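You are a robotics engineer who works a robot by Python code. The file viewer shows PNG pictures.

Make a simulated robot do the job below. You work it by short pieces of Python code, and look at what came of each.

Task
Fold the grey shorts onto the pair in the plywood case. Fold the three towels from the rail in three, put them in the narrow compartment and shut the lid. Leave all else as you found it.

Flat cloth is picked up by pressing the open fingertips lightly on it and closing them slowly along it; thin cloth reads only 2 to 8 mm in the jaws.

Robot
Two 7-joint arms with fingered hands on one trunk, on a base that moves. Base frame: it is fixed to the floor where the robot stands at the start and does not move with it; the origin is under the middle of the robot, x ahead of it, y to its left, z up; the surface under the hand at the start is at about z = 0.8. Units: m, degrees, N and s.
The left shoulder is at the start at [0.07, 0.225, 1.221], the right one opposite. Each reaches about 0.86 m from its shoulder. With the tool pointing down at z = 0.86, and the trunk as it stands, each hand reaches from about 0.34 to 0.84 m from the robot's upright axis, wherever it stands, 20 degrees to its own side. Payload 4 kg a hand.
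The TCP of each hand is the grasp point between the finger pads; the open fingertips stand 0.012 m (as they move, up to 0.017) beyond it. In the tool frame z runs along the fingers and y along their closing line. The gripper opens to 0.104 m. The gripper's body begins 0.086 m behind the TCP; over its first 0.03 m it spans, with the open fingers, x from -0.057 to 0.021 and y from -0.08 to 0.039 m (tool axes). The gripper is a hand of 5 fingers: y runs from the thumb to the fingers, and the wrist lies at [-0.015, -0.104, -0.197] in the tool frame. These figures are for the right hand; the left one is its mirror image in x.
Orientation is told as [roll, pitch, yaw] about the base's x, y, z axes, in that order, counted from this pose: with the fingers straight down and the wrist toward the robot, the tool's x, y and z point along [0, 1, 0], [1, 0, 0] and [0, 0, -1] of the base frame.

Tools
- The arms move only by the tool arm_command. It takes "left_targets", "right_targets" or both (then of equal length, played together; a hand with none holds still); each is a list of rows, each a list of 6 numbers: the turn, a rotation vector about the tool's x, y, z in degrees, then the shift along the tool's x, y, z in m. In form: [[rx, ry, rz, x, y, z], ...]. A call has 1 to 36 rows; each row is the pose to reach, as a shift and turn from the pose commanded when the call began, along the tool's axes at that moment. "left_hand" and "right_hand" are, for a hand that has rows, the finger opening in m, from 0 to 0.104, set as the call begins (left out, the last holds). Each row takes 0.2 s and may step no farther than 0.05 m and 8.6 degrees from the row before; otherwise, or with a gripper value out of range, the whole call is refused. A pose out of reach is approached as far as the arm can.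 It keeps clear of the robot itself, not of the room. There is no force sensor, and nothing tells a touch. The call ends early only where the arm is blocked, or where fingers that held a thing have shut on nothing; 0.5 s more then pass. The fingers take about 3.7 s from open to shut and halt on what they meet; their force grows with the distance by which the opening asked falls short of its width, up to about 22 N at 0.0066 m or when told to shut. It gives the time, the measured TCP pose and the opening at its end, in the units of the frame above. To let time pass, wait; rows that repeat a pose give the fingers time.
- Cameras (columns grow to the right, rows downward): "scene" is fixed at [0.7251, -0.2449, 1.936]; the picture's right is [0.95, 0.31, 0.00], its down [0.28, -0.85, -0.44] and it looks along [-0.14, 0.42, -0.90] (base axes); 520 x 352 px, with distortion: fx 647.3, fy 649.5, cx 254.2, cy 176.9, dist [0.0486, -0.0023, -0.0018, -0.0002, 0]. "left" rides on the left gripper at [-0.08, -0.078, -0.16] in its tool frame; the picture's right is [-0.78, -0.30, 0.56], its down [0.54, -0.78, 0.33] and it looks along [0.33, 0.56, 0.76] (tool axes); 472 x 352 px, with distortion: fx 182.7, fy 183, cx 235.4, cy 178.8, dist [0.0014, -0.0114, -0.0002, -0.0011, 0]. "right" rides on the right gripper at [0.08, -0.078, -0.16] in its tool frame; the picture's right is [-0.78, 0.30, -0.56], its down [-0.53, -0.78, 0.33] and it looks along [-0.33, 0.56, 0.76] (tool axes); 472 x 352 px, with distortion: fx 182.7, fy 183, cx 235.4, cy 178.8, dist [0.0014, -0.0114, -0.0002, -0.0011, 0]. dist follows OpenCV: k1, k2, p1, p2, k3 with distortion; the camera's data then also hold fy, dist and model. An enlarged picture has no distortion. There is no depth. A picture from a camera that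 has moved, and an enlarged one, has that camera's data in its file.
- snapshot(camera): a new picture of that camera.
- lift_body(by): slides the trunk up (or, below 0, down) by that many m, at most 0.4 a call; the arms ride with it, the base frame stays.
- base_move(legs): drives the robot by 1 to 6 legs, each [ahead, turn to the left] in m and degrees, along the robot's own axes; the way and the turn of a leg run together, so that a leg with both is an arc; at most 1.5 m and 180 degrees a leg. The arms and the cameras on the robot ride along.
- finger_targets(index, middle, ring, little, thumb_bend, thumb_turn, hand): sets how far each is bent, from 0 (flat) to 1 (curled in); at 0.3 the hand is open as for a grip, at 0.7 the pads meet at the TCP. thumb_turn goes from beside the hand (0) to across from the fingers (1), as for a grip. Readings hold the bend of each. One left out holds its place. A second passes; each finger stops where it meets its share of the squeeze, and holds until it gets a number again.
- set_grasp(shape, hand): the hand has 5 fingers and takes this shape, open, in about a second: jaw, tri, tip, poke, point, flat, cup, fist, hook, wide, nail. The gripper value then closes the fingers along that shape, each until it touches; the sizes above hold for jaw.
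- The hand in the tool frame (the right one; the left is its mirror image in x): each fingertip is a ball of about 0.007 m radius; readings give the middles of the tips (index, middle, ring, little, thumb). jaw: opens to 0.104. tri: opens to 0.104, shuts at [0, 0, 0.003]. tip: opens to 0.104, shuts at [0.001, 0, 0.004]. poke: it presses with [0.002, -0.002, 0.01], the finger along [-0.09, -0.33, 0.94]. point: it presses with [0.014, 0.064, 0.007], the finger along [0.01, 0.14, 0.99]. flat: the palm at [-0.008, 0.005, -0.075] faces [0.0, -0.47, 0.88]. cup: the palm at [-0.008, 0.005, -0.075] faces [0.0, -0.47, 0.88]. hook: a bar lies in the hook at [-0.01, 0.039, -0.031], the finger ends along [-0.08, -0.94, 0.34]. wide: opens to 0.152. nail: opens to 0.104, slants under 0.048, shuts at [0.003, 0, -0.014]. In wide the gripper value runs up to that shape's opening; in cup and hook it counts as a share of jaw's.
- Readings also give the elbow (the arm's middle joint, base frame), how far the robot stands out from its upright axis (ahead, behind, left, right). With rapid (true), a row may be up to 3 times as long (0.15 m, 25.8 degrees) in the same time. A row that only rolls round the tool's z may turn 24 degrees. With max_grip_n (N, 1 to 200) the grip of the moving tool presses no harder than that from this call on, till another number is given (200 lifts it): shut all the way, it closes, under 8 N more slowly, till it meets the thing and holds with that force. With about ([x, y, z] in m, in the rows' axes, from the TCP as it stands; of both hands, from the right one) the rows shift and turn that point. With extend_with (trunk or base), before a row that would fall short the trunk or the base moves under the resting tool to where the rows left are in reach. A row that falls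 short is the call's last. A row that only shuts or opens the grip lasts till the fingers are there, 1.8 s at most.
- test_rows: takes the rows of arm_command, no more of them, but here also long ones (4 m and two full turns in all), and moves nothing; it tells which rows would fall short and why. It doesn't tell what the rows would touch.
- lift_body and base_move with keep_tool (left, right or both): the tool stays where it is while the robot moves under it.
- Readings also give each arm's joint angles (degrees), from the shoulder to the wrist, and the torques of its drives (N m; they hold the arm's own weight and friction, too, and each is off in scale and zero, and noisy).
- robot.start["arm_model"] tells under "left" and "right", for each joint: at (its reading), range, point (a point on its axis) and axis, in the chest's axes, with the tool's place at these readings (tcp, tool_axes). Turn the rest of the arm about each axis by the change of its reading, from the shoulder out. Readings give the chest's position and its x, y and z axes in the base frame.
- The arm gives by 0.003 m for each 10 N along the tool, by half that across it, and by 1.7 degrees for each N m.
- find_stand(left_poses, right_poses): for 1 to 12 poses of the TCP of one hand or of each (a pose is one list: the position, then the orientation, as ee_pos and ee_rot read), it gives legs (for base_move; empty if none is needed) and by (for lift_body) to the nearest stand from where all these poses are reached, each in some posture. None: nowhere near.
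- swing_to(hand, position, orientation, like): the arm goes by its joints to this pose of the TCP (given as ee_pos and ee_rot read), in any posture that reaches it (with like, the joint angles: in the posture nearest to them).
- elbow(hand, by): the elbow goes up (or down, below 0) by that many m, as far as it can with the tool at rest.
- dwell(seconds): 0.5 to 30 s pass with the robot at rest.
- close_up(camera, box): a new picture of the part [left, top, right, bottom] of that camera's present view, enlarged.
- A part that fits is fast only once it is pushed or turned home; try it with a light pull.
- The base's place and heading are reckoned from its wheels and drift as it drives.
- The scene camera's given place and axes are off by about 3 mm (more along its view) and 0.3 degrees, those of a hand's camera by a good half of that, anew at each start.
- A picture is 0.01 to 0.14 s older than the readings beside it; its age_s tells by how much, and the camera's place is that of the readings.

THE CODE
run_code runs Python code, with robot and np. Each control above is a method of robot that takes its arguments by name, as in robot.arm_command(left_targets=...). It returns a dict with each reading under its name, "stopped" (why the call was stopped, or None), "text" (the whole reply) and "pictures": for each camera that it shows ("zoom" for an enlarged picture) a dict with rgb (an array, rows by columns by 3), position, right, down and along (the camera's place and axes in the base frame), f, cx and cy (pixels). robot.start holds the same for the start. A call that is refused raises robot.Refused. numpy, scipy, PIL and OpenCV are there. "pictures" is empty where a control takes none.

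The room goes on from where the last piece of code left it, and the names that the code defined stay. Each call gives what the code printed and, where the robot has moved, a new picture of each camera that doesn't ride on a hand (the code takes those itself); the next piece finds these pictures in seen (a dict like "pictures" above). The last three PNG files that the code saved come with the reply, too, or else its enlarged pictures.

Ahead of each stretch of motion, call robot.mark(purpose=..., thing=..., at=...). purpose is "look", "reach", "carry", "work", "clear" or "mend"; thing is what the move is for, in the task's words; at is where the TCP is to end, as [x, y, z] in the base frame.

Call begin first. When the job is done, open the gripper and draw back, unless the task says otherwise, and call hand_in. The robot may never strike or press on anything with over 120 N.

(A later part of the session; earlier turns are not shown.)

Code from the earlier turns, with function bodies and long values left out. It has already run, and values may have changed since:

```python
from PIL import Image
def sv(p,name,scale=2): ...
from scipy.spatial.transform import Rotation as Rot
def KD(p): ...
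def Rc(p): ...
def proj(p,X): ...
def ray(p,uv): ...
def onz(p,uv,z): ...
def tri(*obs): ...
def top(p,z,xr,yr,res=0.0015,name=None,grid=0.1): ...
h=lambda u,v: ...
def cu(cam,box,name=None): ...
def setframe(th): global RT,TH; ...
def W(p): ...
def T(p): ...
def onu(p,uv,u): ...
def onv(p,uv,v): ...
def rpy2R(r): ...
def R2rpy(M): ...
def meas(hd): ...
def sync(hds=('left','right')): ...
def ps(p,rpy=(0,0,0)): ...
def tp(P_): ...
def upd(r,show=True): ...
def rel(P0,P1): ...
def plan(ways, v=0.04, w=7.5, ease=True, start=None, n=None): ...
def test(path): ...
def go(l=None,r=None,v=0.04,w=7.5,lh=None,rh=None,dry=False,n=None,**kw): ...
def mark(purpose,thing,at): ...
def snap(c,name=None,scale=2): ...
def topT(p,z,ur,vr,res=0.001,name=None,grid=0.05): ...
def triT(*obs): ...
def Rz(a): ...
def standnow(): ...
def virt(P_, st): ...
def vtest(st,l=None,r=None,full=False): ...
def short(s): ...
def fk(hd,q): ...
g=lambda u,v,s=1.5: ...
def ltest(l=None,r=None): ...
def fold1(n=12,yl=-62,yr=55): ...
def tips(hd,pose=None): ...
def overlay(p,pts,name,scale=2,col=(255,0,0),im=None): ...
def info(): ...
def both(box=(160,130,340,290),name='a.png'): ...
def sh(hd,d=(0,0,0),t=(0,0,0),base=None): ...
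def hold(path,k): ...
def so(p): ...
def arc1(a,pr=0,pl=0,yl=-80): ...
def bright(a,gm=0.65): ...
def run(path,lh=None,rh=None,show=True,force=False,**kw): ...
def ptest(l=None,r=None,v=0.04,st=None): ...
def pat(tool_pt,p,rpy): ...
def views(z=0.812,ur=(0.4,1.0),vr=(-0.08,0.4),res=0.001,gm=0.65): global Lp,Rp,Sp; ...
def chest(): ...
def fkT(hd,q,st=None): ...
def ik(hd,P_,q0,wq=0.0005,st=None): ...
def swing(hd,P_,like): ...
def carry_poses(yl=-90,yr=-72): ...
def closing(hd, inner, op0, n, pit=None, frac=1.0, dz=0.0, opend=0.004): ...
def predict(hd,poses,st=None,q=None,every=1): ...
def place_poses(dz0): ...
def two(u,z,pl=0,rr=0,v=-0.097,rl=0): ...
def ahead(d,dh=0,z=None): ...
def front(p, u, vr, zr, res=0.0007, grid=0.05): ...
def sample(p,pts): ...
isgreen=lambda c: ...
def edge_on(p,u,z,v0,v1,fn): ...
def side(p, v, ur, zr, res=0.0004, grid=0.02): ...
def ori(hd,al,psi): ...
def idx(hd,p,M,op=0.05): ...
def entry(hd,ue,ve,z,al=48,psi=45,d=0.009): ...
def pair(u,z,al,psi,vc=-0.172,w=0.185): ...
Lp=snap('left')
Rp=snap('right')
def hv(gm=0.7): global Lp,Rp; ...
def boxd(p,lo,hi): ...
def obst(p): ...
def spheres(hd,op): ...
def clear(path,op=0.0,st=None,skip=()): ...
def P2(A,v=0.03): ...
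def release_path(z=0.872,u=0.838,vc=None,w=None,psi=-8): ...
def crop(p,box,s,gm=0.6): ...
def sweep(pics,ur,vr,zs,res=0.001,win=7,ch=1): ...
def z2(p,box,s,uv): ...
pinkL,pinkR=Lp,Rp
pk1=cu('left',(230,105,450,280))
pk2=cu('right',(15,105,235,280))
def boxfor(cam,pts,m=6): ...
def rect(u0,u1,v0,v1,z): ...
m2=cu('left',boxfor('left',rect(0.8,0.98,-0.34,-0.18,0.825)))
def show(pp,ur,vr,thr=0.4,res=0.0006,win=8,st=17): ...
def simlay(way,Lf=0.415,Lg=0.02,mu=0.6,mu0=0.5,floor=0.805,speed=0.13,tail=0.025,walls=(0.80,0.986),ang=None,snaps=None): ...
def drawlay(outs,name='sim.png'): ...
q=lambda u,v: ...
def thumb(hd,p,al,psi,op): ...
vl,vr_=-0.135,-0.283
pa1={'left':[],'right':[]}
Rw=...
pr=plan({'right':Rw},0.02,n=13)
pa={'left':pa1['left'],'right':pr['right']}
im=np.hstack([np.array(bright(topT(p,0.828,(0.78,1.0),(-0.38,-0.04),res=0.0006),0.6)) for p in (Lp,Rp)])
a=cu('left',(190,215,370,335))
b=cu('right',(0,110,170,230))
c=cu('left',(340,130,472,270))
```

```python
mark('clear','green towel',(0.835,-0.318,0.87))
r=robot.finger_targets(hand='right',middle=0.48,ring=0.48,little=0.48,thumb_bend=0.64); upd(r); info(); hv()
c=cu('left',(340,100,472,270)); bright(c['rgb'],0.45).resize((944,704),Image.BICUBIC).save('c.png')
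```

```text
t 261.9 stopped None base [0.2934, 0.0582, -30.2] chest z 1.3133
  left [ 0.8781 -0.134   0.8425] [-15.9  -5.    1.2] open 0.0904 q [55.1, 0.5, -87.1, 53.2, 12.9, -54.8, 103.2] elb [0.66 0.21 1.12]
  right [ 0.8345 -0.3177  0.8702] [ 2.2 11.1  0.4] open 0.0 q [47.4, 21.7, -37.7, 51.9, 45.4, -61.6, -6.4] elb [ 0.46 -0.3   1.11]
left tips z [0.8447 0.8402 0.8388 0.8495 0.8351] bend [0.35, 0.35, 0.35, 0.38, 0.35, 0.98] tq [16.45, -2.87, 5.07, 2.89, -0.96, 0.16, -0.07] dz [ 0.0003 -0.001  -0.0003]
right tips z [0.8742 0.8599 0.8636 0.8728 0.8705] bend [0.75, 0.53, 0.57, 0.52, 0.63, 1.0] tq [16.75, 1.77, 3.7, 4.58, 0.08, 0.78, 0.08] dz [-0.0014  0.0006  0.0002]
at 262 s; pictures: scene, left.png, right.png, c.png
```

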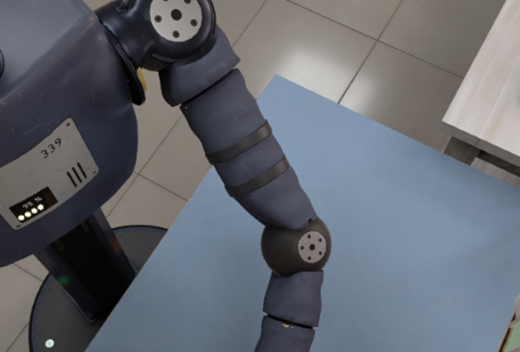

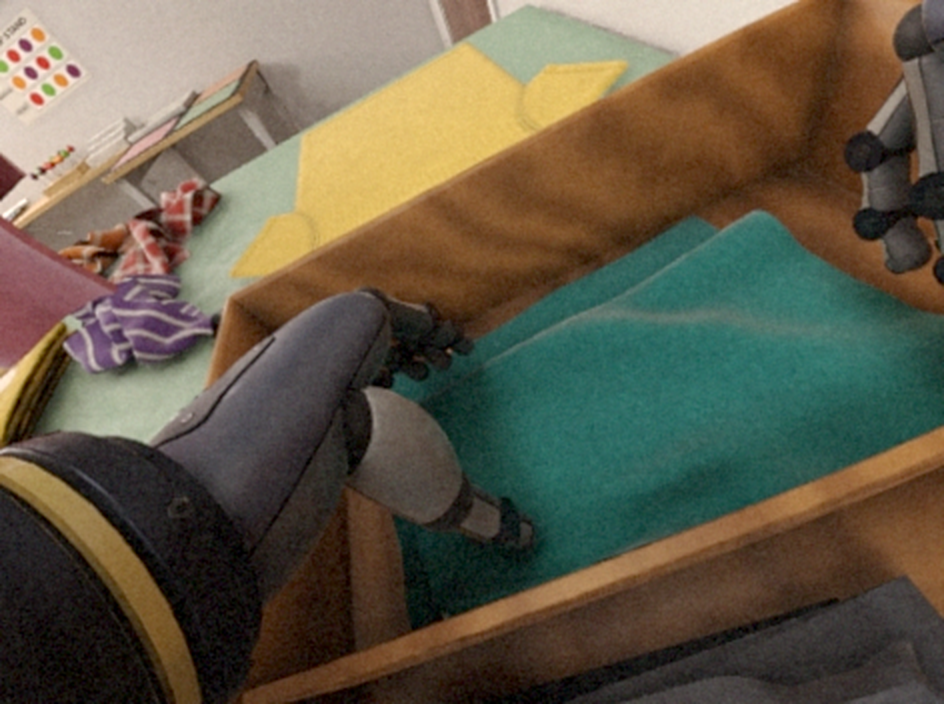

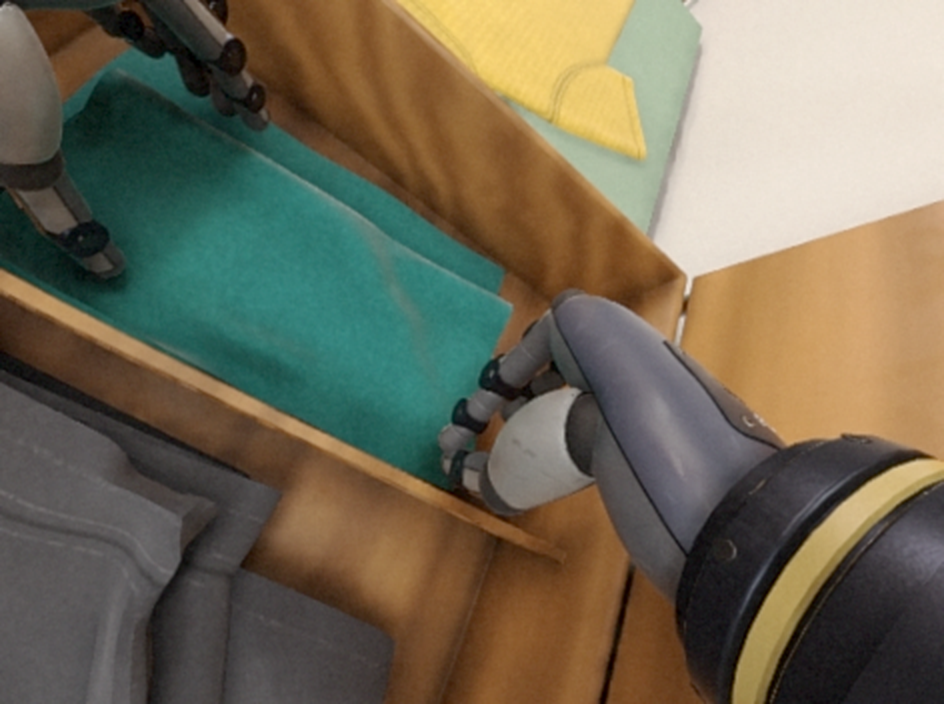

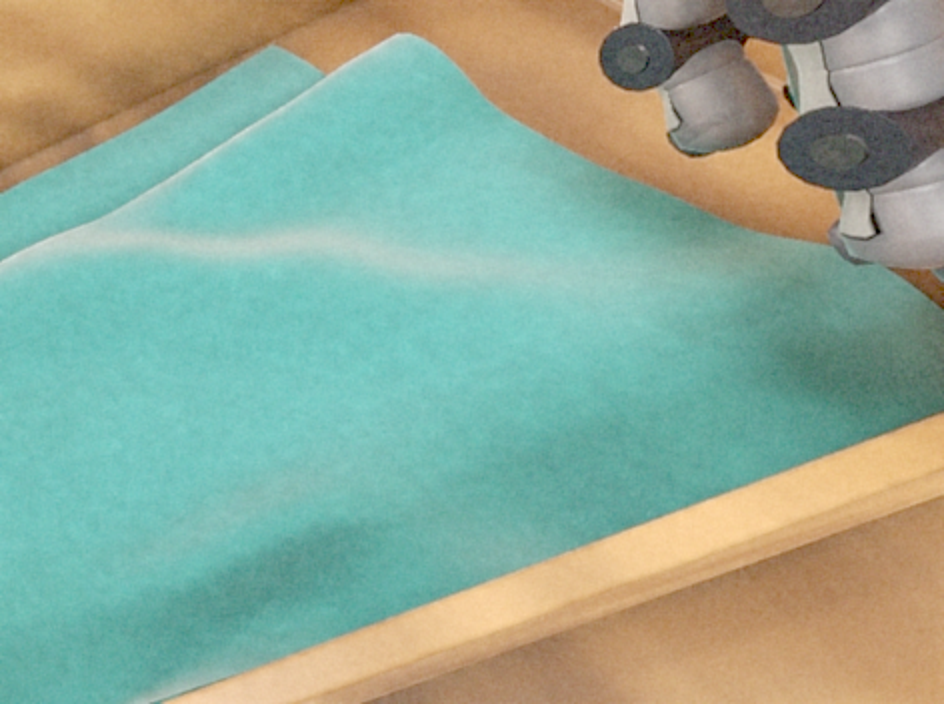

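```python
n=9; Lr=[]; ops=[]
for k in range(1,n+1):
    op=max(0.05,0.09-0.0056*k); ops.append(op); f=max(0,(k-1))/(n-1); u=0.826+0.046*f
    Lr.append(thumb('left',(u,vl,np.interp(u,[0.826,0.84,0.865],[0.8325,0.8305,0.826])),74,5+15*f,op))
pr=plan({'right':[sh('right',(0.012,0,0.02)),ps((0.87,-0.318,0.95),ori('right',88,0))]},0.02,n=n)
pa={'left':Lr,'right':pr['right']}
for k in (0,4,8): clear({'left':[Lr[k]]},ops[k])
clear(pr,0.03)
mark('mend','green towel',(0.90,vl,0.84))
r=run(pa,lh=0.05,rh=0.03); info(); hv()
im=np.hstack([np.array(bright(topT(p,0.825,(0.78,1.0),(-0.38,-0.04),res=0.0006),0.6)) for p in (Lp,Rp)]); Image.fromarray(im).save('t2.png')
```

```text
left 1 rows; ik err 0.000; j6 -55..-55; elbow end [0.66 0.21 1.12] {'hand left wall': (0.025, 0, 20), 'hand divider': (0.006, 0, 18), 'hand table': (0.025, 0, 16)}
left 1 rows; ik err 0.000; j6 -56..-56; elbow end [0.66 0.2  1.12] {'hand left wall': (0.023, 0, 20), 'hand divider': (0.007, 0, 19), 'hand table': (0.021, 0, 16)}
left 1 rows; ik err 0.000; j6 -57..-57; elbow end [0.65 0.19 1.12] {'hand left wall': (0.023, 0, 20), 'hand divider': (0.015, 0, 19), 'hand table': (0.019, 0, 16)}
right 9 rows; ik err 0.000; j6 -63..-60; elbow end [ 0.46 -0.31  1.12] {'hand divider': (0.007, 0, 17)}
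t 264.2 stopped None base [0.2934, 0.0582, -30.2] chest z 1.3133
  left [ 0.9003 -0.1323  0.8391] [-16.8 -19.2   5.3] open 0.0507 q [52.4, -3.7, -90.9, 46.2, -6.7, -56.8, 117.9] elb [0.65 0.19 1.11]
  right [ 0.8686 -0.3182  0.9508] [ 2.   0.3 -0. ] open 0.0292 q [48.1, 24.6, -34.4, 62.9, 44.5, -61.0, -2.5] elb [ 0.46 -0.31  1.12]
left tips z [0.8479 0.8424 0.8416 0.8502 0.825 ] bend [0.51, 0.51, 0.51, 0.51, 0.5, 1.0] tq [15.97, -2.76, 4.38, 2.2, -1.12, -0.2, -0.09] dz [-0.0011 -0.0007  0.0003]
right tips z [0.9468 0.9464 0.9499 0.9611 0.9479] bend [0.58, 0.58, 0.58, 0.58, 0.58, 1.0] tq [17.29, 2.17, 4.24, 4.51, 0.09, 0.94, 0.06] dz [-0.0014  0.0001  0.0008]
at 264 s; pictures: scene, left.png, right.png, t2.png
```

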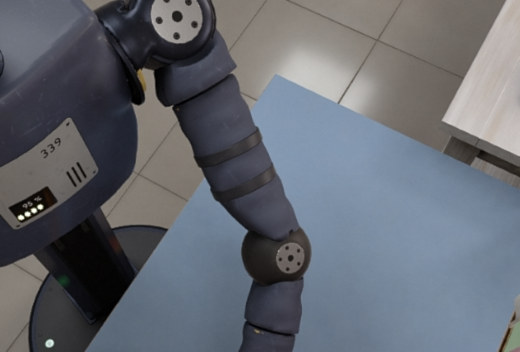

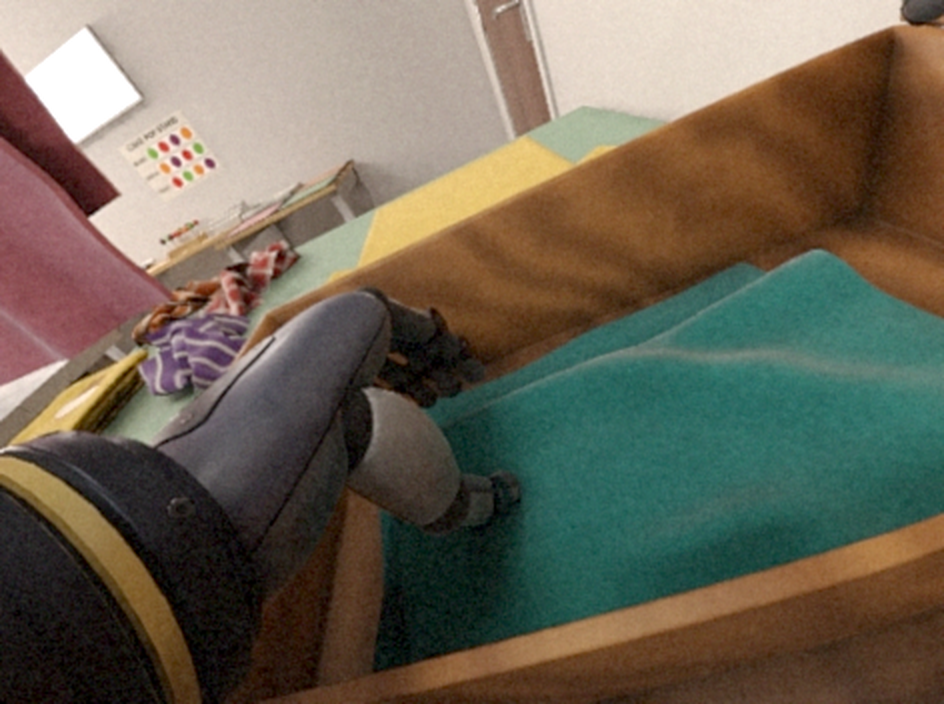

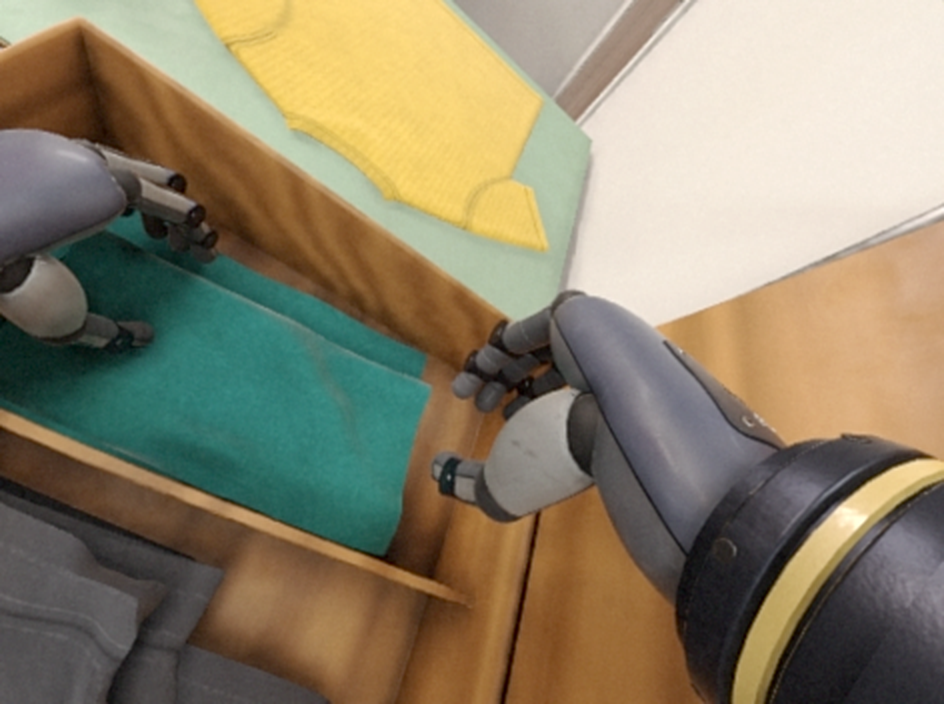

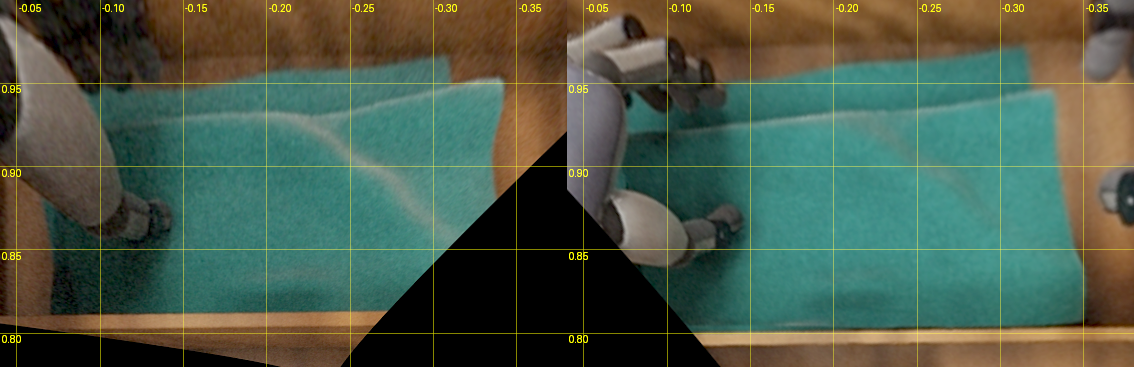

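```python
Lr=[thumb('left',(0.872,vl,0.8228),74,20,0.05)]*2
r=run({'left':Lr},show=False); info()
Lr=[]
for k in range(1,7):
    op=max(0.022,0.05-0.0056*k); Lr.append(thumb('left',(0.872+0.035*k/6,vl,0.8228),74,20+7*k/6,op))
clear({'left':Lr[-1:]},0.022)
r=run({'left':Lr},lh=0.022); info(); hv()
im=np.hstack([np.array(bright(topT(p,0.825,(0.78,1.0),(-0.38,-0.04),res=0.0006),0.6)) for p in (Lp,Rp)]); Image.fromarray(im).save('t2.png')
```

```text
left tips z [0.8456 0.8401 0.8393 0.8479 0.8232] bend [0.51, 0.51, 0.51, 0.51, 0.51, 1.0] tq [14.55, -2.55, 3.81, 1.27, -1.02, -0.16, -0.16] dz [-0.0011 -0.0007  0.0013]
right tips z [0.9469 0.9465 0.95   0.9612 0.948 ] bend [0.58, 0.58, 0.58, 0.58, 0.58, 1.0] tq [16.73, 1.72, 4.27, 4.58, 0.03, 1.01, 0.08] dz [-0.0015  0.0004  0.0009]
left 1 rows; ik err 0.000; j6 -54..-54; elbow end [0.62 0.16 1.11] {'hand left wall': (0.024, 0, 20), 'hand divider': (0.002, 0, 21), 'hand table': (0.015, 0, 16), 'arm left wall': (0.029, 0, 14)}
t 266.6 stopped None base [0.2934, 0.0582, -30.2] chest z 1.3133
  left [ 0.9215 -0.1326  0.8334] [-17.6 -25.8   7.9] open 0.0139 q [51.2, -9.9, -92.9, 32.7, -15.0, -54.1, 126.1] elb [0.63 0.16 1.11]
  right [ 0.8691 -0.3181  0.9505] [ 2.   0.4 -0. ] open 0.0292 q [48.2, 24.6, -34.4, 62.9, 44.5, -61.0, -2.5] elb [ 0.46 -0.31  1.12]
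left tips z [0.8366 0.8334 0.8301 0.8374 0.8279] bend [0.69, 0.66, 0.68, 0.68, 0.65, 1.0] tq [16.09, -4.16, 2.7, 2.31, -1.14, -0.23, -0.05] dz [-0.0005 -0.0004  0.0006]
right tips z [0.9465 0.9461 0.9496 0.9607 0.9476] bend [0.58, 0.58, 0.58, 0.58, 0.58, 1.0] tq [16.63, 2.19, 4.49, 4.68, 0.06, 1.04, 0.07] dz [-0.0009  0.0001  0.0005]
at 267 s; pictures: scene, left.png, right.png, t2.png
```

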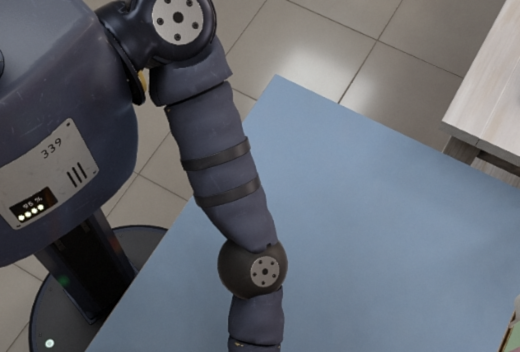

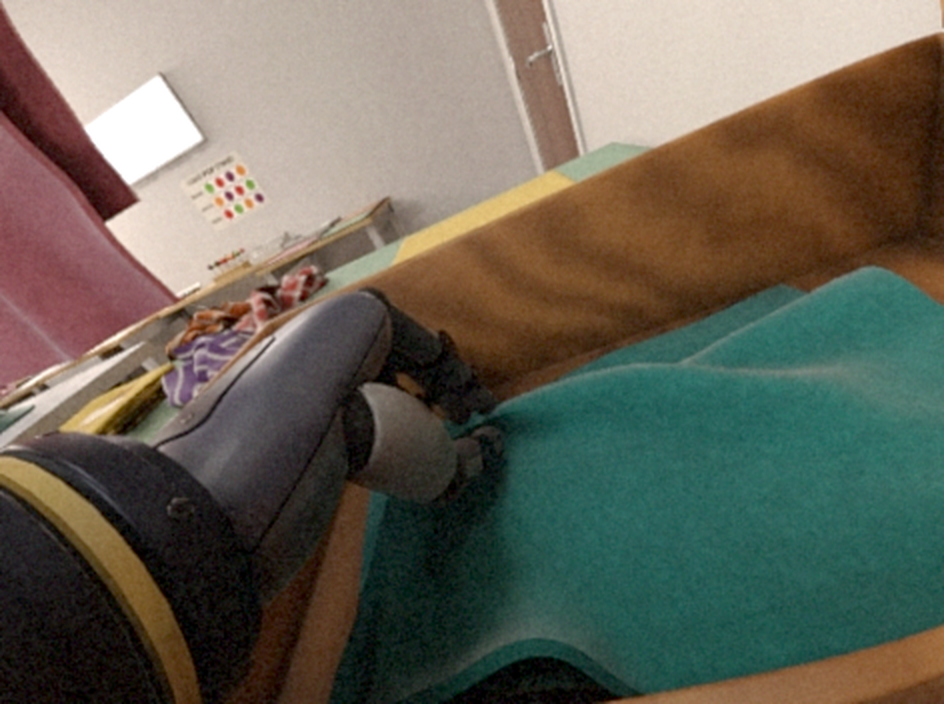

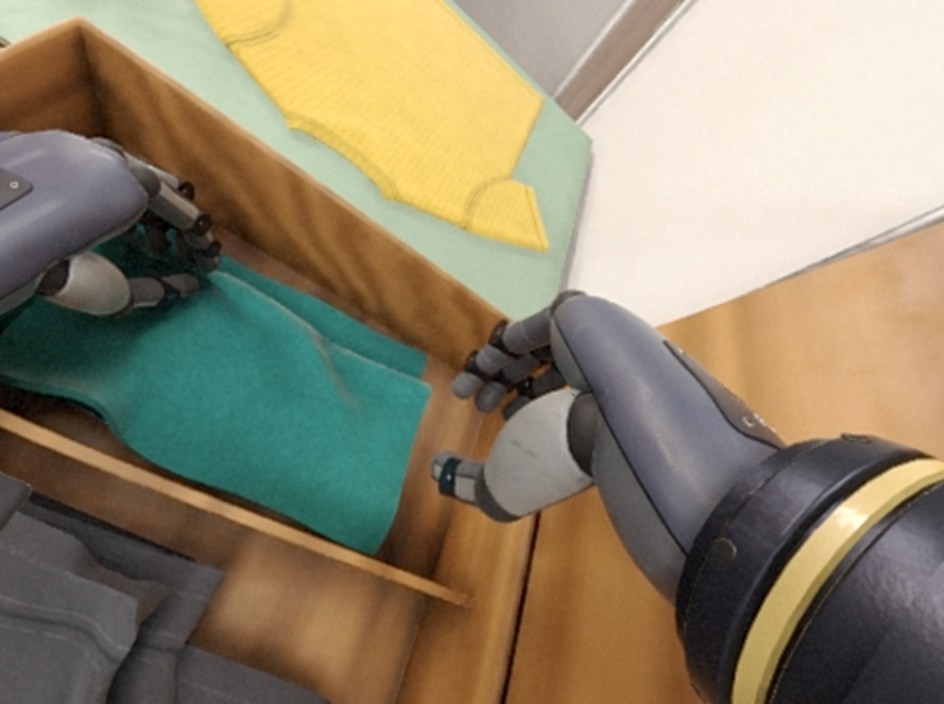

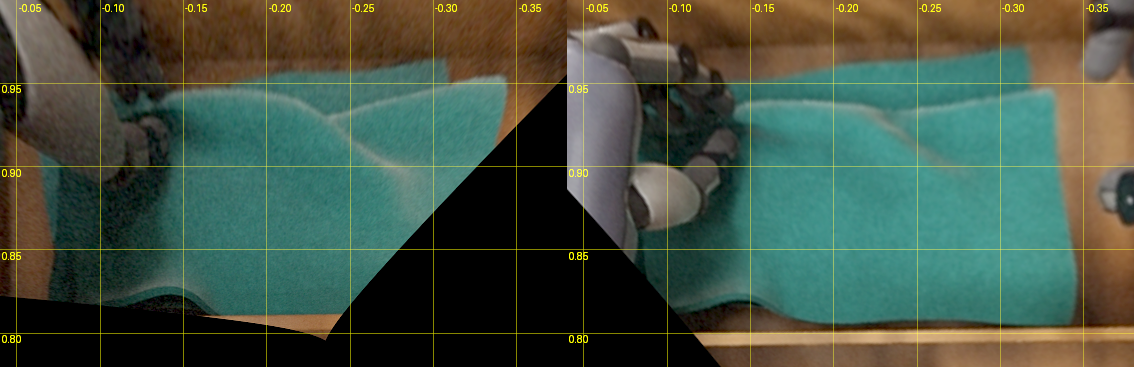

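```python
mark('clear','green towel',(0.87,-0.10,0.95))
r=go(l=[sh('left',(0.002,0,0.015)),sh('left',(0.0,0.003,0.045)),ps((0.87,-0.095,0.95),ori('left',86,2))],v=[0.008,0.02,0.03],lh=0.03); hv()
im=np.hstack([np.array(bright(topT(p,0.825,(0.78,1.0),(-0.38,-0.04),res=0.0006),0.6)) for p in (Lp,Rp)]); Image.fromarray(im).save('t2.png')
```

```text
t 269.1 stopped None base [0.2934, 0.0582, -30.2] chest z 1.3122
  left [ 0.8695 -0.0952  0.9499] [-4.  -2.1 -0. ] open 0.0313 q [63.8, 7.2, -81.9, 72.8, 24.9, -79.5, 88.9] elb [0.7  0.24 1.17]
  right [ 0.869  -0.3182  0.9506] [ 2.   0.4 -0. ] open 0.0292 q [48.2, 24.6, -34.4, 63.0, 44.5, -61.1, -2.5] elb [ 0.46 -0.31  1.12]
at 269 s; pictures: scene, left.png, right.png, t2.png
```

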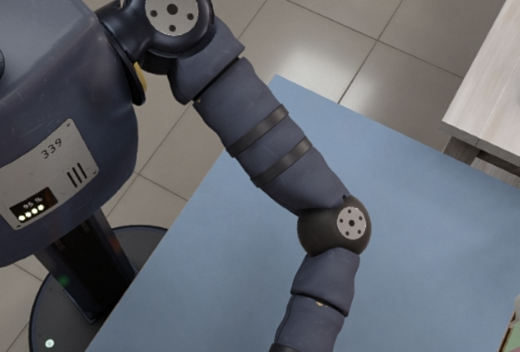

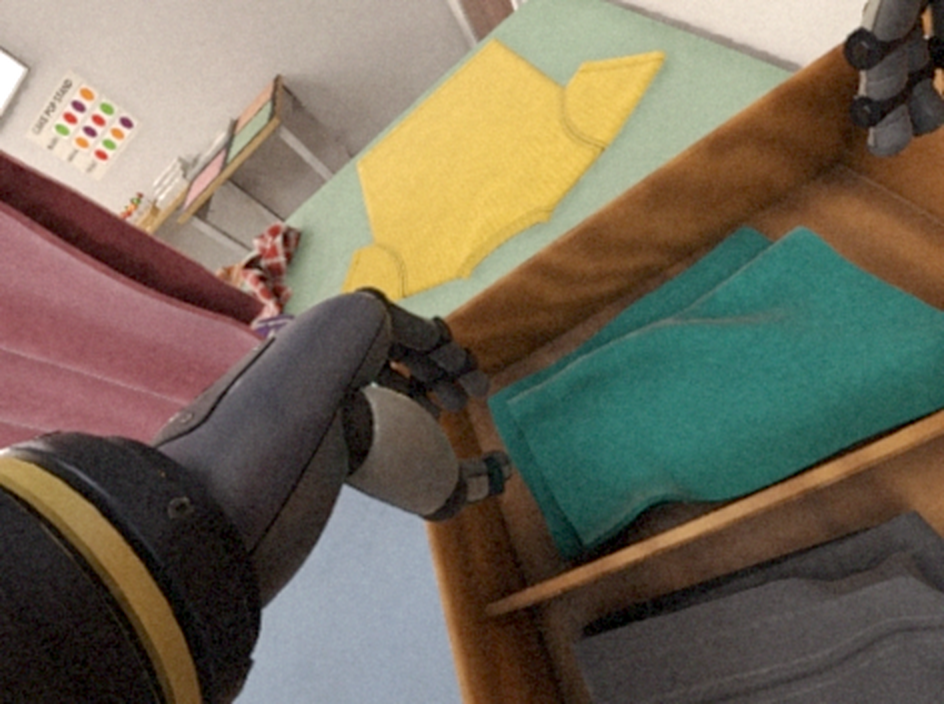

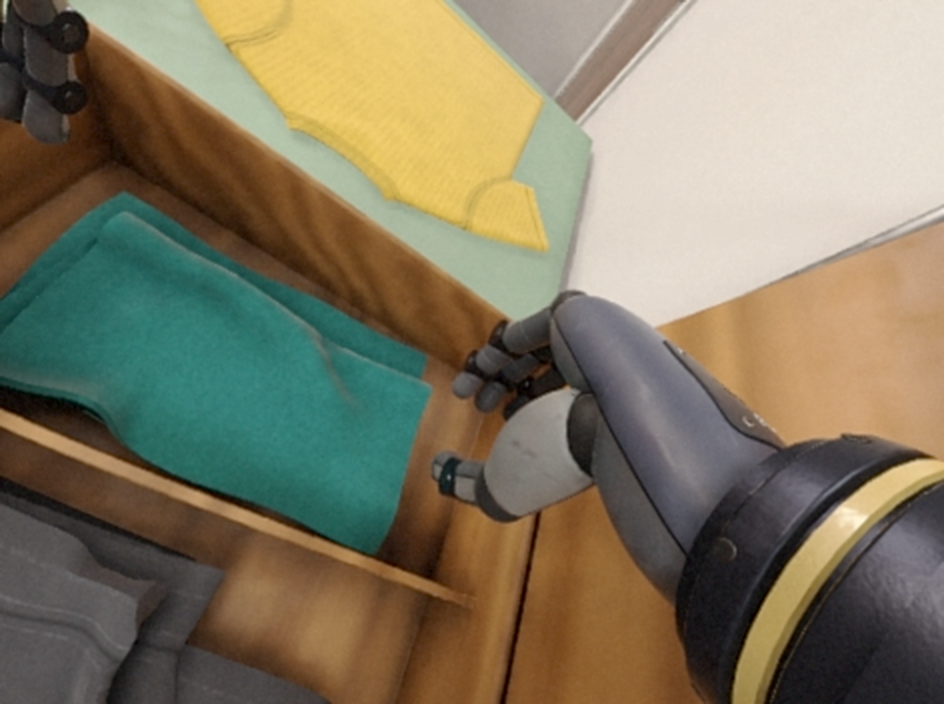

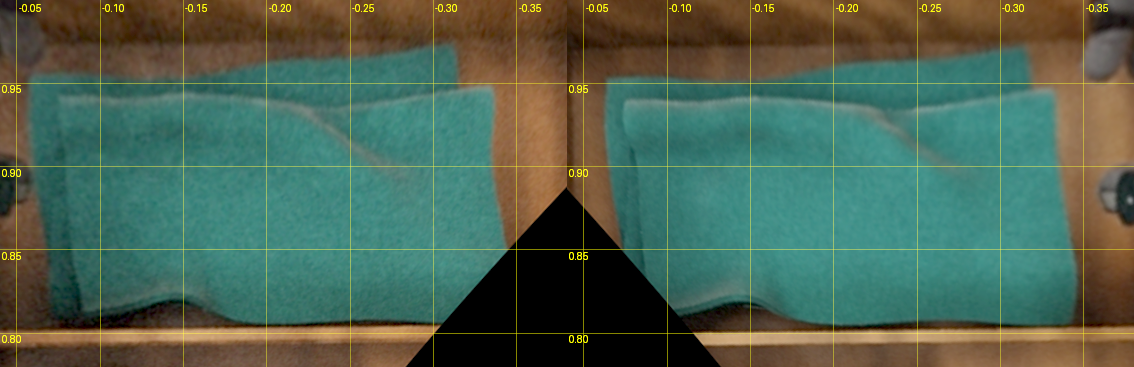

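```python
for n,p in (('a',pk1),('b',pk2)): bright(p['rgb'],0.8).resize((p['rgb'].shape[1]*2,p['rgb'].shape[0]*2),Image.BICUBIC).save(n+'.png')
print('right corner',triT((pinkL,h(755,537)),(m2,h(518,312))))
for u in (0.96,0.975,0.99):
    print(u,onu(pinkR,np.array([h(158,545)]),u) if True else 0)
```

```text
right corner (array([0.9897, 0.0231, 0.9446]), [array([ 0., -0.]), array([0., 0.])])
0.96 [[0.96   0.238  0.9698]]
0.975 [[0.975  0.2502 0.9576]]
0.99 [[0.99   0.2625 0.9454]]
at 269 s; pictures: a.png, b.png
```

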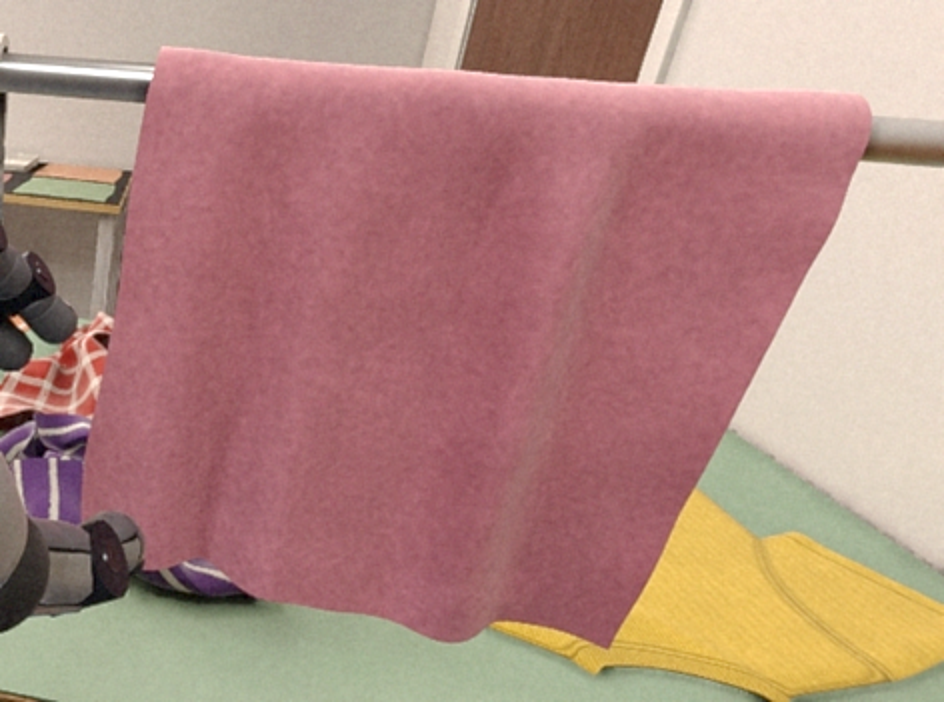

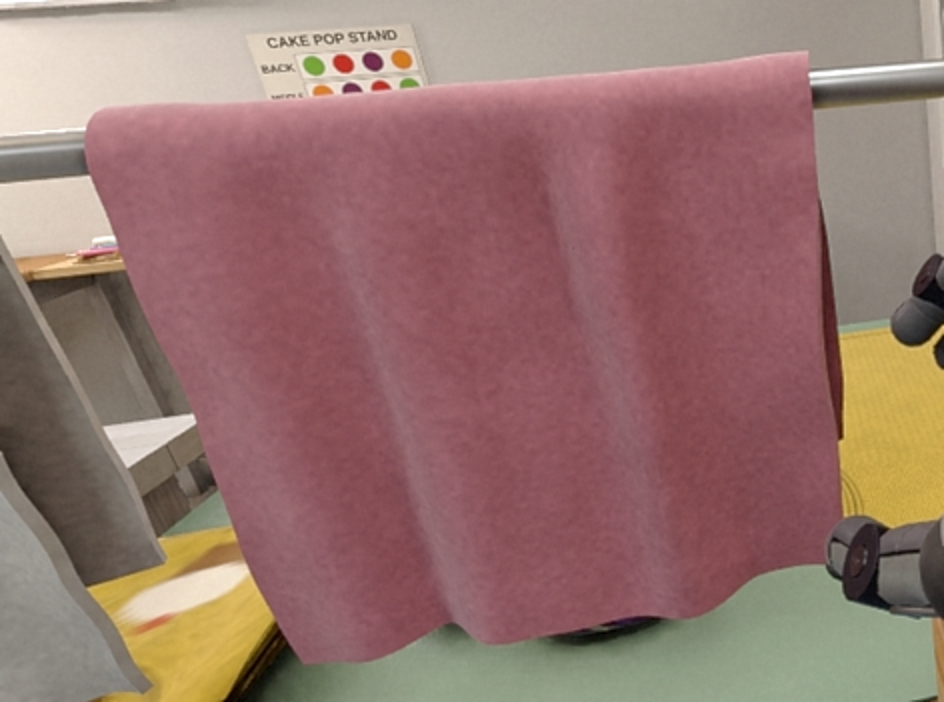

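```python
def ori2(hd,ka,ro):
    k,r_=np.radians(ka),np.radians(ro); o=1 if hd=='left' else -1
    z=np.array([np.sin(k)*np.cos(r_),-o*np.cos(k),-np.sin(k)*np.sin(r_)]); y=np.array([np.cos(k)*np.cos(r_),o*np.sin(k),-np.cos(k)*np.sin(r_)])
    return np.array([np.cross(y,z),y,z]).T
def pair2(u,z,ka,ro,vc,w): return ps((u,vc+w/2,z),ori2('left',ka,ro)),ps((u,vc-w/2,z),ori2('right',ka,ro))
print('left edge',[onu(pk1,np.array([(83/2,490/2)]),u).round(3) for u in (0.97,0.99)],[onu(pk2,np.array([(302/2,662/2)]),u).round(3) for u in (0.97,0.98,0.99)])
print('grey corner',[onz_.round(3) for onz_ in (T(onz(pk2,np.array([(145/2,692/2)]),0.945)),T(onz(pk2,np.array([(162/2,563/2)]),0.995)))])
vp=0.143
Q=[pair2(0.93,1.0,52,33,vp,0.27),pair2(0.996,0.965,52,33,vp,0.195),pair2(0.90,1.02,55,35,vp,0.215),pair2(0.86,1.2,58,38,vp,0.22),pair2(0.84,1.42,58,35,vp,0.22),pair2(0.82,1.54,58,30,vp,0.22),
   pair2(0.87,1.42,62,40,-0.02,0.22),pair2(0.89,1.40,66,50,-0.19,0.22),pair2(0.96,1.28,68,55,-0.215,0.22),pair2(0.82,1.13,68,70,-0.215,0.22),pair2(0.945,0.96,68,55,-0.215,0.22),pair2(0.85,0.875,68,85,-0.215,0.22)]
print(ptest([a_[0] for a_ in Q],[a_[1] for a_ in Q],v=0.049))
predict('left',[a_[0] for a_ in Q]); predict('right',[a_[1] for a_ in Q]); clear(P2(Q[:2],0.04),0.05)
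```

```text
left edge [array([[0.97 , 0.264, 0.993]]), array([[0.99 , 0.265, 0.979]])] [array([[0.97 , 0.247, 0.961]]), array([[0.98 , 0.255, 0.952]]), array([[0.99 , 0.263, 0.944]])]
grey corner [array([[0.989, 0.323, 0.945]]), array([[1.008, 0.311, 0.995]])]
l: rows 29, 30, 35  joint 6, 7 at its end (1 is at the shoul 0.006
   l [0.93 0.28 1.  ] elb [0.47 0.44 1.01] wr [0.74 0.32 1.11] [ -1.  26.   2. 113.   3. -59. 119.] e0.001
   l [1.   0.24 0.97] elb [0.52 0.39 1.01] wr [0.8  0.28 1.07] [ 11.  20.  -3.  95.  -2. -52. 118.] e0.000
   l [0.9  0.25 1.02] elb [0.46 0.41 1.  ] wr [0.71 0.28 1.13] [ -1.  20.  -0. 121.  -5. -71. 119.] e0.000
   l [0.86 0.25 1.2 ] elb [0.6  0.42 1.07] wr [0.68 0.27 1.33] [  26.   31.   -4.  138.    9. -115.  121.] e0.002
   l [0.84 0.25 1.42] elb [0.65 0.53 1.36] wr [0.65 0.27 1.54] [ 104.   62.  -56.  126.   64. -115.  155.] e0.004
   l [0.82 0.25 1.54] elb [0.63 0.52 1.45] wr [0.62 0.27 1.64] [ 132.   56.  -71.  113.   71. -115.  150.] e0.001
   l [0.87 0.09 1.42] elb [0.7  0.38 1.45] wr [0.69 0.09 1.55] [ 118.   33.  -81.  104.   66. -114.  170.] e0.000
   l [ 0.89 -0.08  1.4 ] elb [0.68 0.19 1.46] wr [ 0.74 -0.1   1.56] [ 116.   -1.  -84.   60.   67. -112.  163.] e0.001
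   l [ 0.96 -0.1   1.28] elb [0.69 0.15 1.4 ] wr [ 0.82 -0.13  1.45] [ 105.   -9.  -90.   40.   63. -100.  156.] e0.001
   l [ 0.83 -0.11  1.13] elb [0.71 0.18 1.28] wr [ 0.74 -0.13  1.33] [  83.   -3.  -75.   70.   56. -115.  172.] e0.106
   l [ 0.94 -0.1   0.96] elb [0.68 0.15 1.21] wr [ 0.81 -0.13  1.13] [ 71.  -9. -91.  40.  38. -82. 171.] e0.001
   l [ 0.85 -0.1   0.88] elb [0.65 0.12 1.18] wr [ 0.82 -0.13  1.09] [ 65. -16. -80.  24.  53. -86. 152.] e0.001
   r [0.93 0.01 1.  ] elb [ 0.43 -0.03  1.04] wr [ 0.74 -0.03  1.11] [ 21. -23. -14.  80. -14. -49.  88.] e0.002
   r [1.   0.05 0.97] elb [ 0.5  -0.05  1.08] wr [0.8  0.01 1.07] [ 37. -23. -19.  50. -19. -36. 106.] e0.001
   r [0.9  0.04 1.02] elb [ 0.42 -0.04  1.03] wr [0.71 0.01 1.13] [ 19. -21. -25.  88. -20. -59. 100.] e0.000
   r [0.86 0.03 1.2 ] elb [ 0.5  -0.05  1.08] wr [0.68 0.02 1.33] [ 36. -23. -29. 104. -19. -96. 100.] e0.000
   r [0.85 0.03 1.42] elb [ 0.59 -0.08  1.24] wr [0.65 0.01 1.53] [  72.  -23.  -23.   97.   -4. -115.  107.] e0.100
   r [0.82 0.03 1.54] elb [ 0.59 -0.16  1.39] wr [0.62 0.02 1.64] [ 100.   -8.  -35.   86.   29. -115.  128.] e0.002
   r [ 0.87 -0.13  1.42] elb [ 0.57 -0.26  1.3 ] wr [ 0.69 -0.13  1.55] [  85.   10.  -33.   90.   32. -110.  116.] e0.000
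   r [ 0.89 -0.3   1.4 ] elb [ 0.54 -0.31  1.32] wr [ 0.74 -0.28  1.56] [  89.   20.  -31.   68.   36. -104.   95.] e0.000
   r [ 0.96 -0.32  1.28] elb [ 0.55 -0.29  1.3 ] wr [ 0.82 -0.3   1.45] [ 84.  15. -36.  50.  31. -88.  91.] e0.000
   r [ 0.82 -0.33  1.13] elb [ 0.46 -0.35  1.18] wr [ 0.73 -0.3   1.33] [  60.   32.  -36.   86.   37. -104.   99.] e0.001
   r [ 0.94 -0.32  0.96] elb [ 0.5  -0.29  1.14] wr [ 0.81 -0.3   1.13] [ 54.  18. -41.  52.  25. -58.  99.] e0.001
   r [ 0.85 -0.32  0.87] elb [ 0.51 -0.27  1.14] wr [ 0.82 -0.3   1.09] [ 56.  14. -45.  40.  29. -78.  89.] e0.000
left 21 rows; ik err 0.000; j6 -82..-53; elbow end [0.6  0.51 1.13] {}
right 21 rows; ik err 0.000; j6 -65..-36; elbow end [ 0.5  -0.05  1.08] {'hand left wall': (0.015, 20, 13), 'hand far wall': (0.018, 20, 13)}
at 269 s; pictures: scene
```

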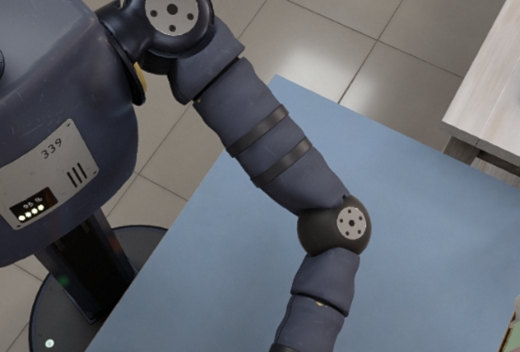

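```python
def ori2(hd,ka,ro,ya=0):
    k,r_=np.radians(ka),np.radians(ro); o=1 if hd=='left' else -1
    z=np.array([np.sin(k)*np.cos(r_),-o*np.cos(k),-np.sin(k)*np.sin(r_)]); y=np.array([np.cos(k)*np.cos(r_),o*np.sin(k),-np.cos(k)*np.sin(r_)])
    M=np.array([np.cross(y,z),y,z]).T
    return Rot.from_rotvec(-o*np.radians(ya)*z).inv().as_matrix()@M if False else Rot.from_rotvec(o*np.radians(ya)*z).as_matrix()@M
def pair2(u,z,ka,ro,ya,vc,w): return ps((u,vc+w/2,z),ori2('left',ka,ro,ya)),ps((u,vc-w/2,z),ori2('right',ka,ro,ya))
print(ori2('left',90,90,30).round(2))
Q=[pair2(0.93,1.0,52,33,0,vp,0.27),pair2(0.996,0.965,52,33,0,vp,0.195),pair2(0.91,1.02,52,30,0,vp,0.215),pair2(0.875,1.2,52,18,5,vp,0.22),pair2(0.86,1.40,52,8,10,vp,0.22),pair2(0.84,1.52,52,5,10,vp,0.22),
   pair2(0.88,1.43,56,18,15,-0.02,0.22),pair2(0.895,1.40,62,32,20,-0.19,0.22),pair2(0.96,1.28,66,48,25,-0.215,0.22),pair2(0.82,1.13,66,50,30,-0.215,0.22),pair2(0.945,0.96,66,55,25,-0.215,0.22),pair2(0.85,0.875,68,85,18,-0.215,0.22)]
print(ptest([a_[0] for a_ in Q],[a_[1] for a_ in Q],v=0.049))
predict('left',[a_[0] for a_ in Q]); predict('right',[a_[1] for a_ in Q]); clear(P2(Q,0.045),0.0)
```

```text
[[-0.87  0.5   0.  ]
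 [ 0.5   0.87 -0.  ]
 [-0.   -0.   -1.  ]]
OK
   l [0.93 0.28 1.  ] elb [0.47 0.44 1.01] wr [0.74 0.32 1.11] [ -1.  26.   2. 113.   3. -59. 119.] e0.001
   l [1.   0.24 0.97] elb [0.52 0.39 1.01] wr [0.8  0.28 1.07] [ 11.  20.  -3.  95.  -2. -52. 118.] e0.000
   l [0.91 0.25 1.02] elb [0.45 0.42 1.  ] wr [0.71 0.29 1.12] [ -3.  21.   1. 119.  -4. -61. 119.] e0.000
   l [0.88 0.25 1.2 ] elb [0.5  0.44 1.02] wr [0.66 0.29 1.24] [  5.  27.   4. 140.  -2. -75. 115.] e0.000
   l [0.86 0.25 1.4 ] elb [0.65 0.42 1.12] wr [0.64 0.3  1.4 ] [ 40.  34.   1. 142.   8. -97. 107.] e0.001
   l [0.84 0.25 1.52] elb [0.72 0.39 1.23] wr [0.62 0.3  1.51] [  68.   33.   -4.  134.   13. -111.  103.] e0.000
   l [0.88 0.09 1.43] elb [0.73 0.3  1.21] wr [0.66 0.12 1.46] [  68.   17.  -34.  122.  -10. -114.  113.] e0.000
   l [ 0.9  -0.08  1.4 ] elb [0.73 0.21 1.35] wr [ 0.68 -0.07  1.47] [  96.    5.  -69.   87.   18. -115.  144.] e0.003
   l [ 0.96 -0.1   1.28] elb [0.72 0.19 1.31] wr [ 0.77 -0.11  1.4 ] [  89.   -0.  -71.   66.   21. -103.  138.] e0.000
   l [ 0.82 -0.11  1.13] elb [0.72 0.2  1.25] wr [ 0.63 -0.1   1.25] [  80.    2.  -90.   93.   25. -115.  164.] e0.001
   l [ 0.94 -0.1   0.96] elb [0.69 0.18 1.19] wr [ 0.77 -0.11  1.1 ] [ 68.  -3. -94.  54.  22. -81. 160.] e0.001
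   l [ 0.85 -0.1   0.88] elb [0.66 0.16 1.16] wr [ 0.78 -0.12  1.09] [ 62.  -8. -81.  43.  42. -86. 147.] e0.000
   r [0.93 0.01 1.  ] elb [ 0.43 -0.03  1.04] wr [ 0.74 -0.03  1.11] [ 21. -23. -14.  80. -14. -49.  88.] e0.002
   r [1.   0.05 0.97] elb [ 0.5  -0.05  1.08] wr [0.8  0.01 1.07] [ 37. -23. -19.  50. -19. -36. 106.] e0.001
   r [0.91 0.04 1.02] elb [ 0.42 -0.05  1.02] wr [ 0.71 -0.    1.12] [ 19. -18. -25.  86. -16. -52. 100.] e0.000
   r [0.88 0.03 1.2 ] elb [ 0.44 -0.05  1.03] wr [ 0.66 -0.01  1.24] [ 23. -18. -29. 108. -17. -62.  94.] e0.000
   r [0.86 0.03 1.4 ] elb [ 0.53 -0.06  1.11] wr [ 0.64 -0.01  1.4 ] [ 45. -23. -26. 111. -15. -74.  90.] e0.000
   r [0.84 0.03 1.52] elb [ 0.58 -0.08  1.21] wr [ 0.62 -0.01  1.51] [ 66. -23. -22. 107. -10. -85.  94.] e0.000
   r [ 0.88 -0.13  1.43] elb [ 0.56 -0.17  1.16] wr [ 0.66 -0.16  1.46] [ 60.  -7.  -9. 106.   6. -84.  80.] e0.000
   r [ 0.89 -0.3   1.4 ] elb [ 0.55 -0.26  1.2 ] wr [ 0.68 -0.31  1.47] [ 66.   8.   0.  89.  18. -86.  65.] e0.000
   r [ 0.96 -0.32  1.28] elb [ 0.55 -0.26  1.2 ] wr [ 0.77 -0.32  1.4 ] [ 66.   9.  -6.  69.  15. -77.  58.] e0.000
   r [ 0.82 -0.33  1.13] elb [ 0.41 -0.26  1.05] wr [ 0.63 -0.33  1.25] [ 30.  15.   3. 105.  22. -77.  52.] e0.000
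   r [ 0.94 -0.32  0.96] elb [ 0.48 -0.22  1.08] wr [ 0.77 -0.32  1.1 ] [ 42.   6.  -3.  57.  13. -48.  51.] e0.001
   r [ 0.85 -0.33  0.87] elb [ 0.49 -0.22  1.09] wr [ 0.78 -0.31  1.09] [ 43.   6.  -9.  52.   2. -75.  60.] e0.000
left 75 rows; ik err 0.001; j6 -115..-53; elbow end [0.67 0.16 1.17] {'hand left wall': (0.007, 72, 14), 'hand divider': (0.005, 74, 12)}
right 75 rows; ik err 0.000; j6 -87..-36; elbow end [ 0.49 -0.23  1.09] {'hand left wall': (0.022, 19, 14), 'hand right wall': (0.009, 72, 14), 'hand divider': (0.005, 74, 12), 'hand lid': (0.011, 68, 15)}
at 269 s; pictures: scene
```

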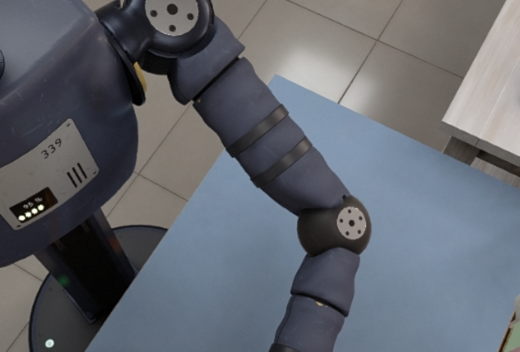

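```python
gL,gR=pair2(0.996,0.965,52,33,0,0.1435,0.197)
bk=lambda P_,d:(P_[0]-d*P_[1][:,2],P_[1])
preL,preR=bk(gL,0.085),bk(gR,0.085)
midL=ps((0.875,0.08,1.0),ori2('left',72,62,55)); midR=ps((0.88,-0.19,1.0),ori2('right',72,62,55))
pa=plan({'left':[midL,preL],'right':[midR,preR]},0.04); clear(pa,0.05)
print(tp(preL),tp(preR))
mark('reach','pink towel',(0.94,0.1435,1.0))
r=run(pa,lh=0.05,rh=0.05); hv()
im=np.hstack([np.array(bright(topT(p,0.945,(0.9,1.08),(-0.04,0.36),res=0.0006),0.7)) for p in (Lp,Rp)]); Image.fromarray(im).save('t2.png')
```

```text
left 14 rows; ik err 0.000; j6 -94..-54; elbow end [0.57 0.57 1.19] {}
right 14 rows; ik err 0.000; j6 -60..-49; elbow end [ 0.44 -0.04  1.04] {}
(array([0.9398, 0.2943, 1.0015]), array([-62.8994,  19.5916,  56.7655])) (array([ 0.9398, -0.0073,  1.0015]), array([ 62.8994,  19.5916, -56.7655]))
t 272.5 stopped None base [0.2934, 0.0582, -30.2] chest z 1.3127
  left [0.9396 0.2932 1.0021] [-63.1  19.3  56.6] open 0.049 q [20.3, 66.8, -45.7, 111.6, 2.2, -54.0, 171.7] elb [0.56 0.57 1.18]
  right [ 0.9396 -0.007   1.0009] [ 62.8  19.6 -56.9] open 0.049 q [33.5, -2.1, -39.6, 77.8, -3.0, -52.2, 117.1] elb [ 0.46 -0.15  1.05]
at 273 s; pictures: scene, left.png, right.png, t2.png
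```

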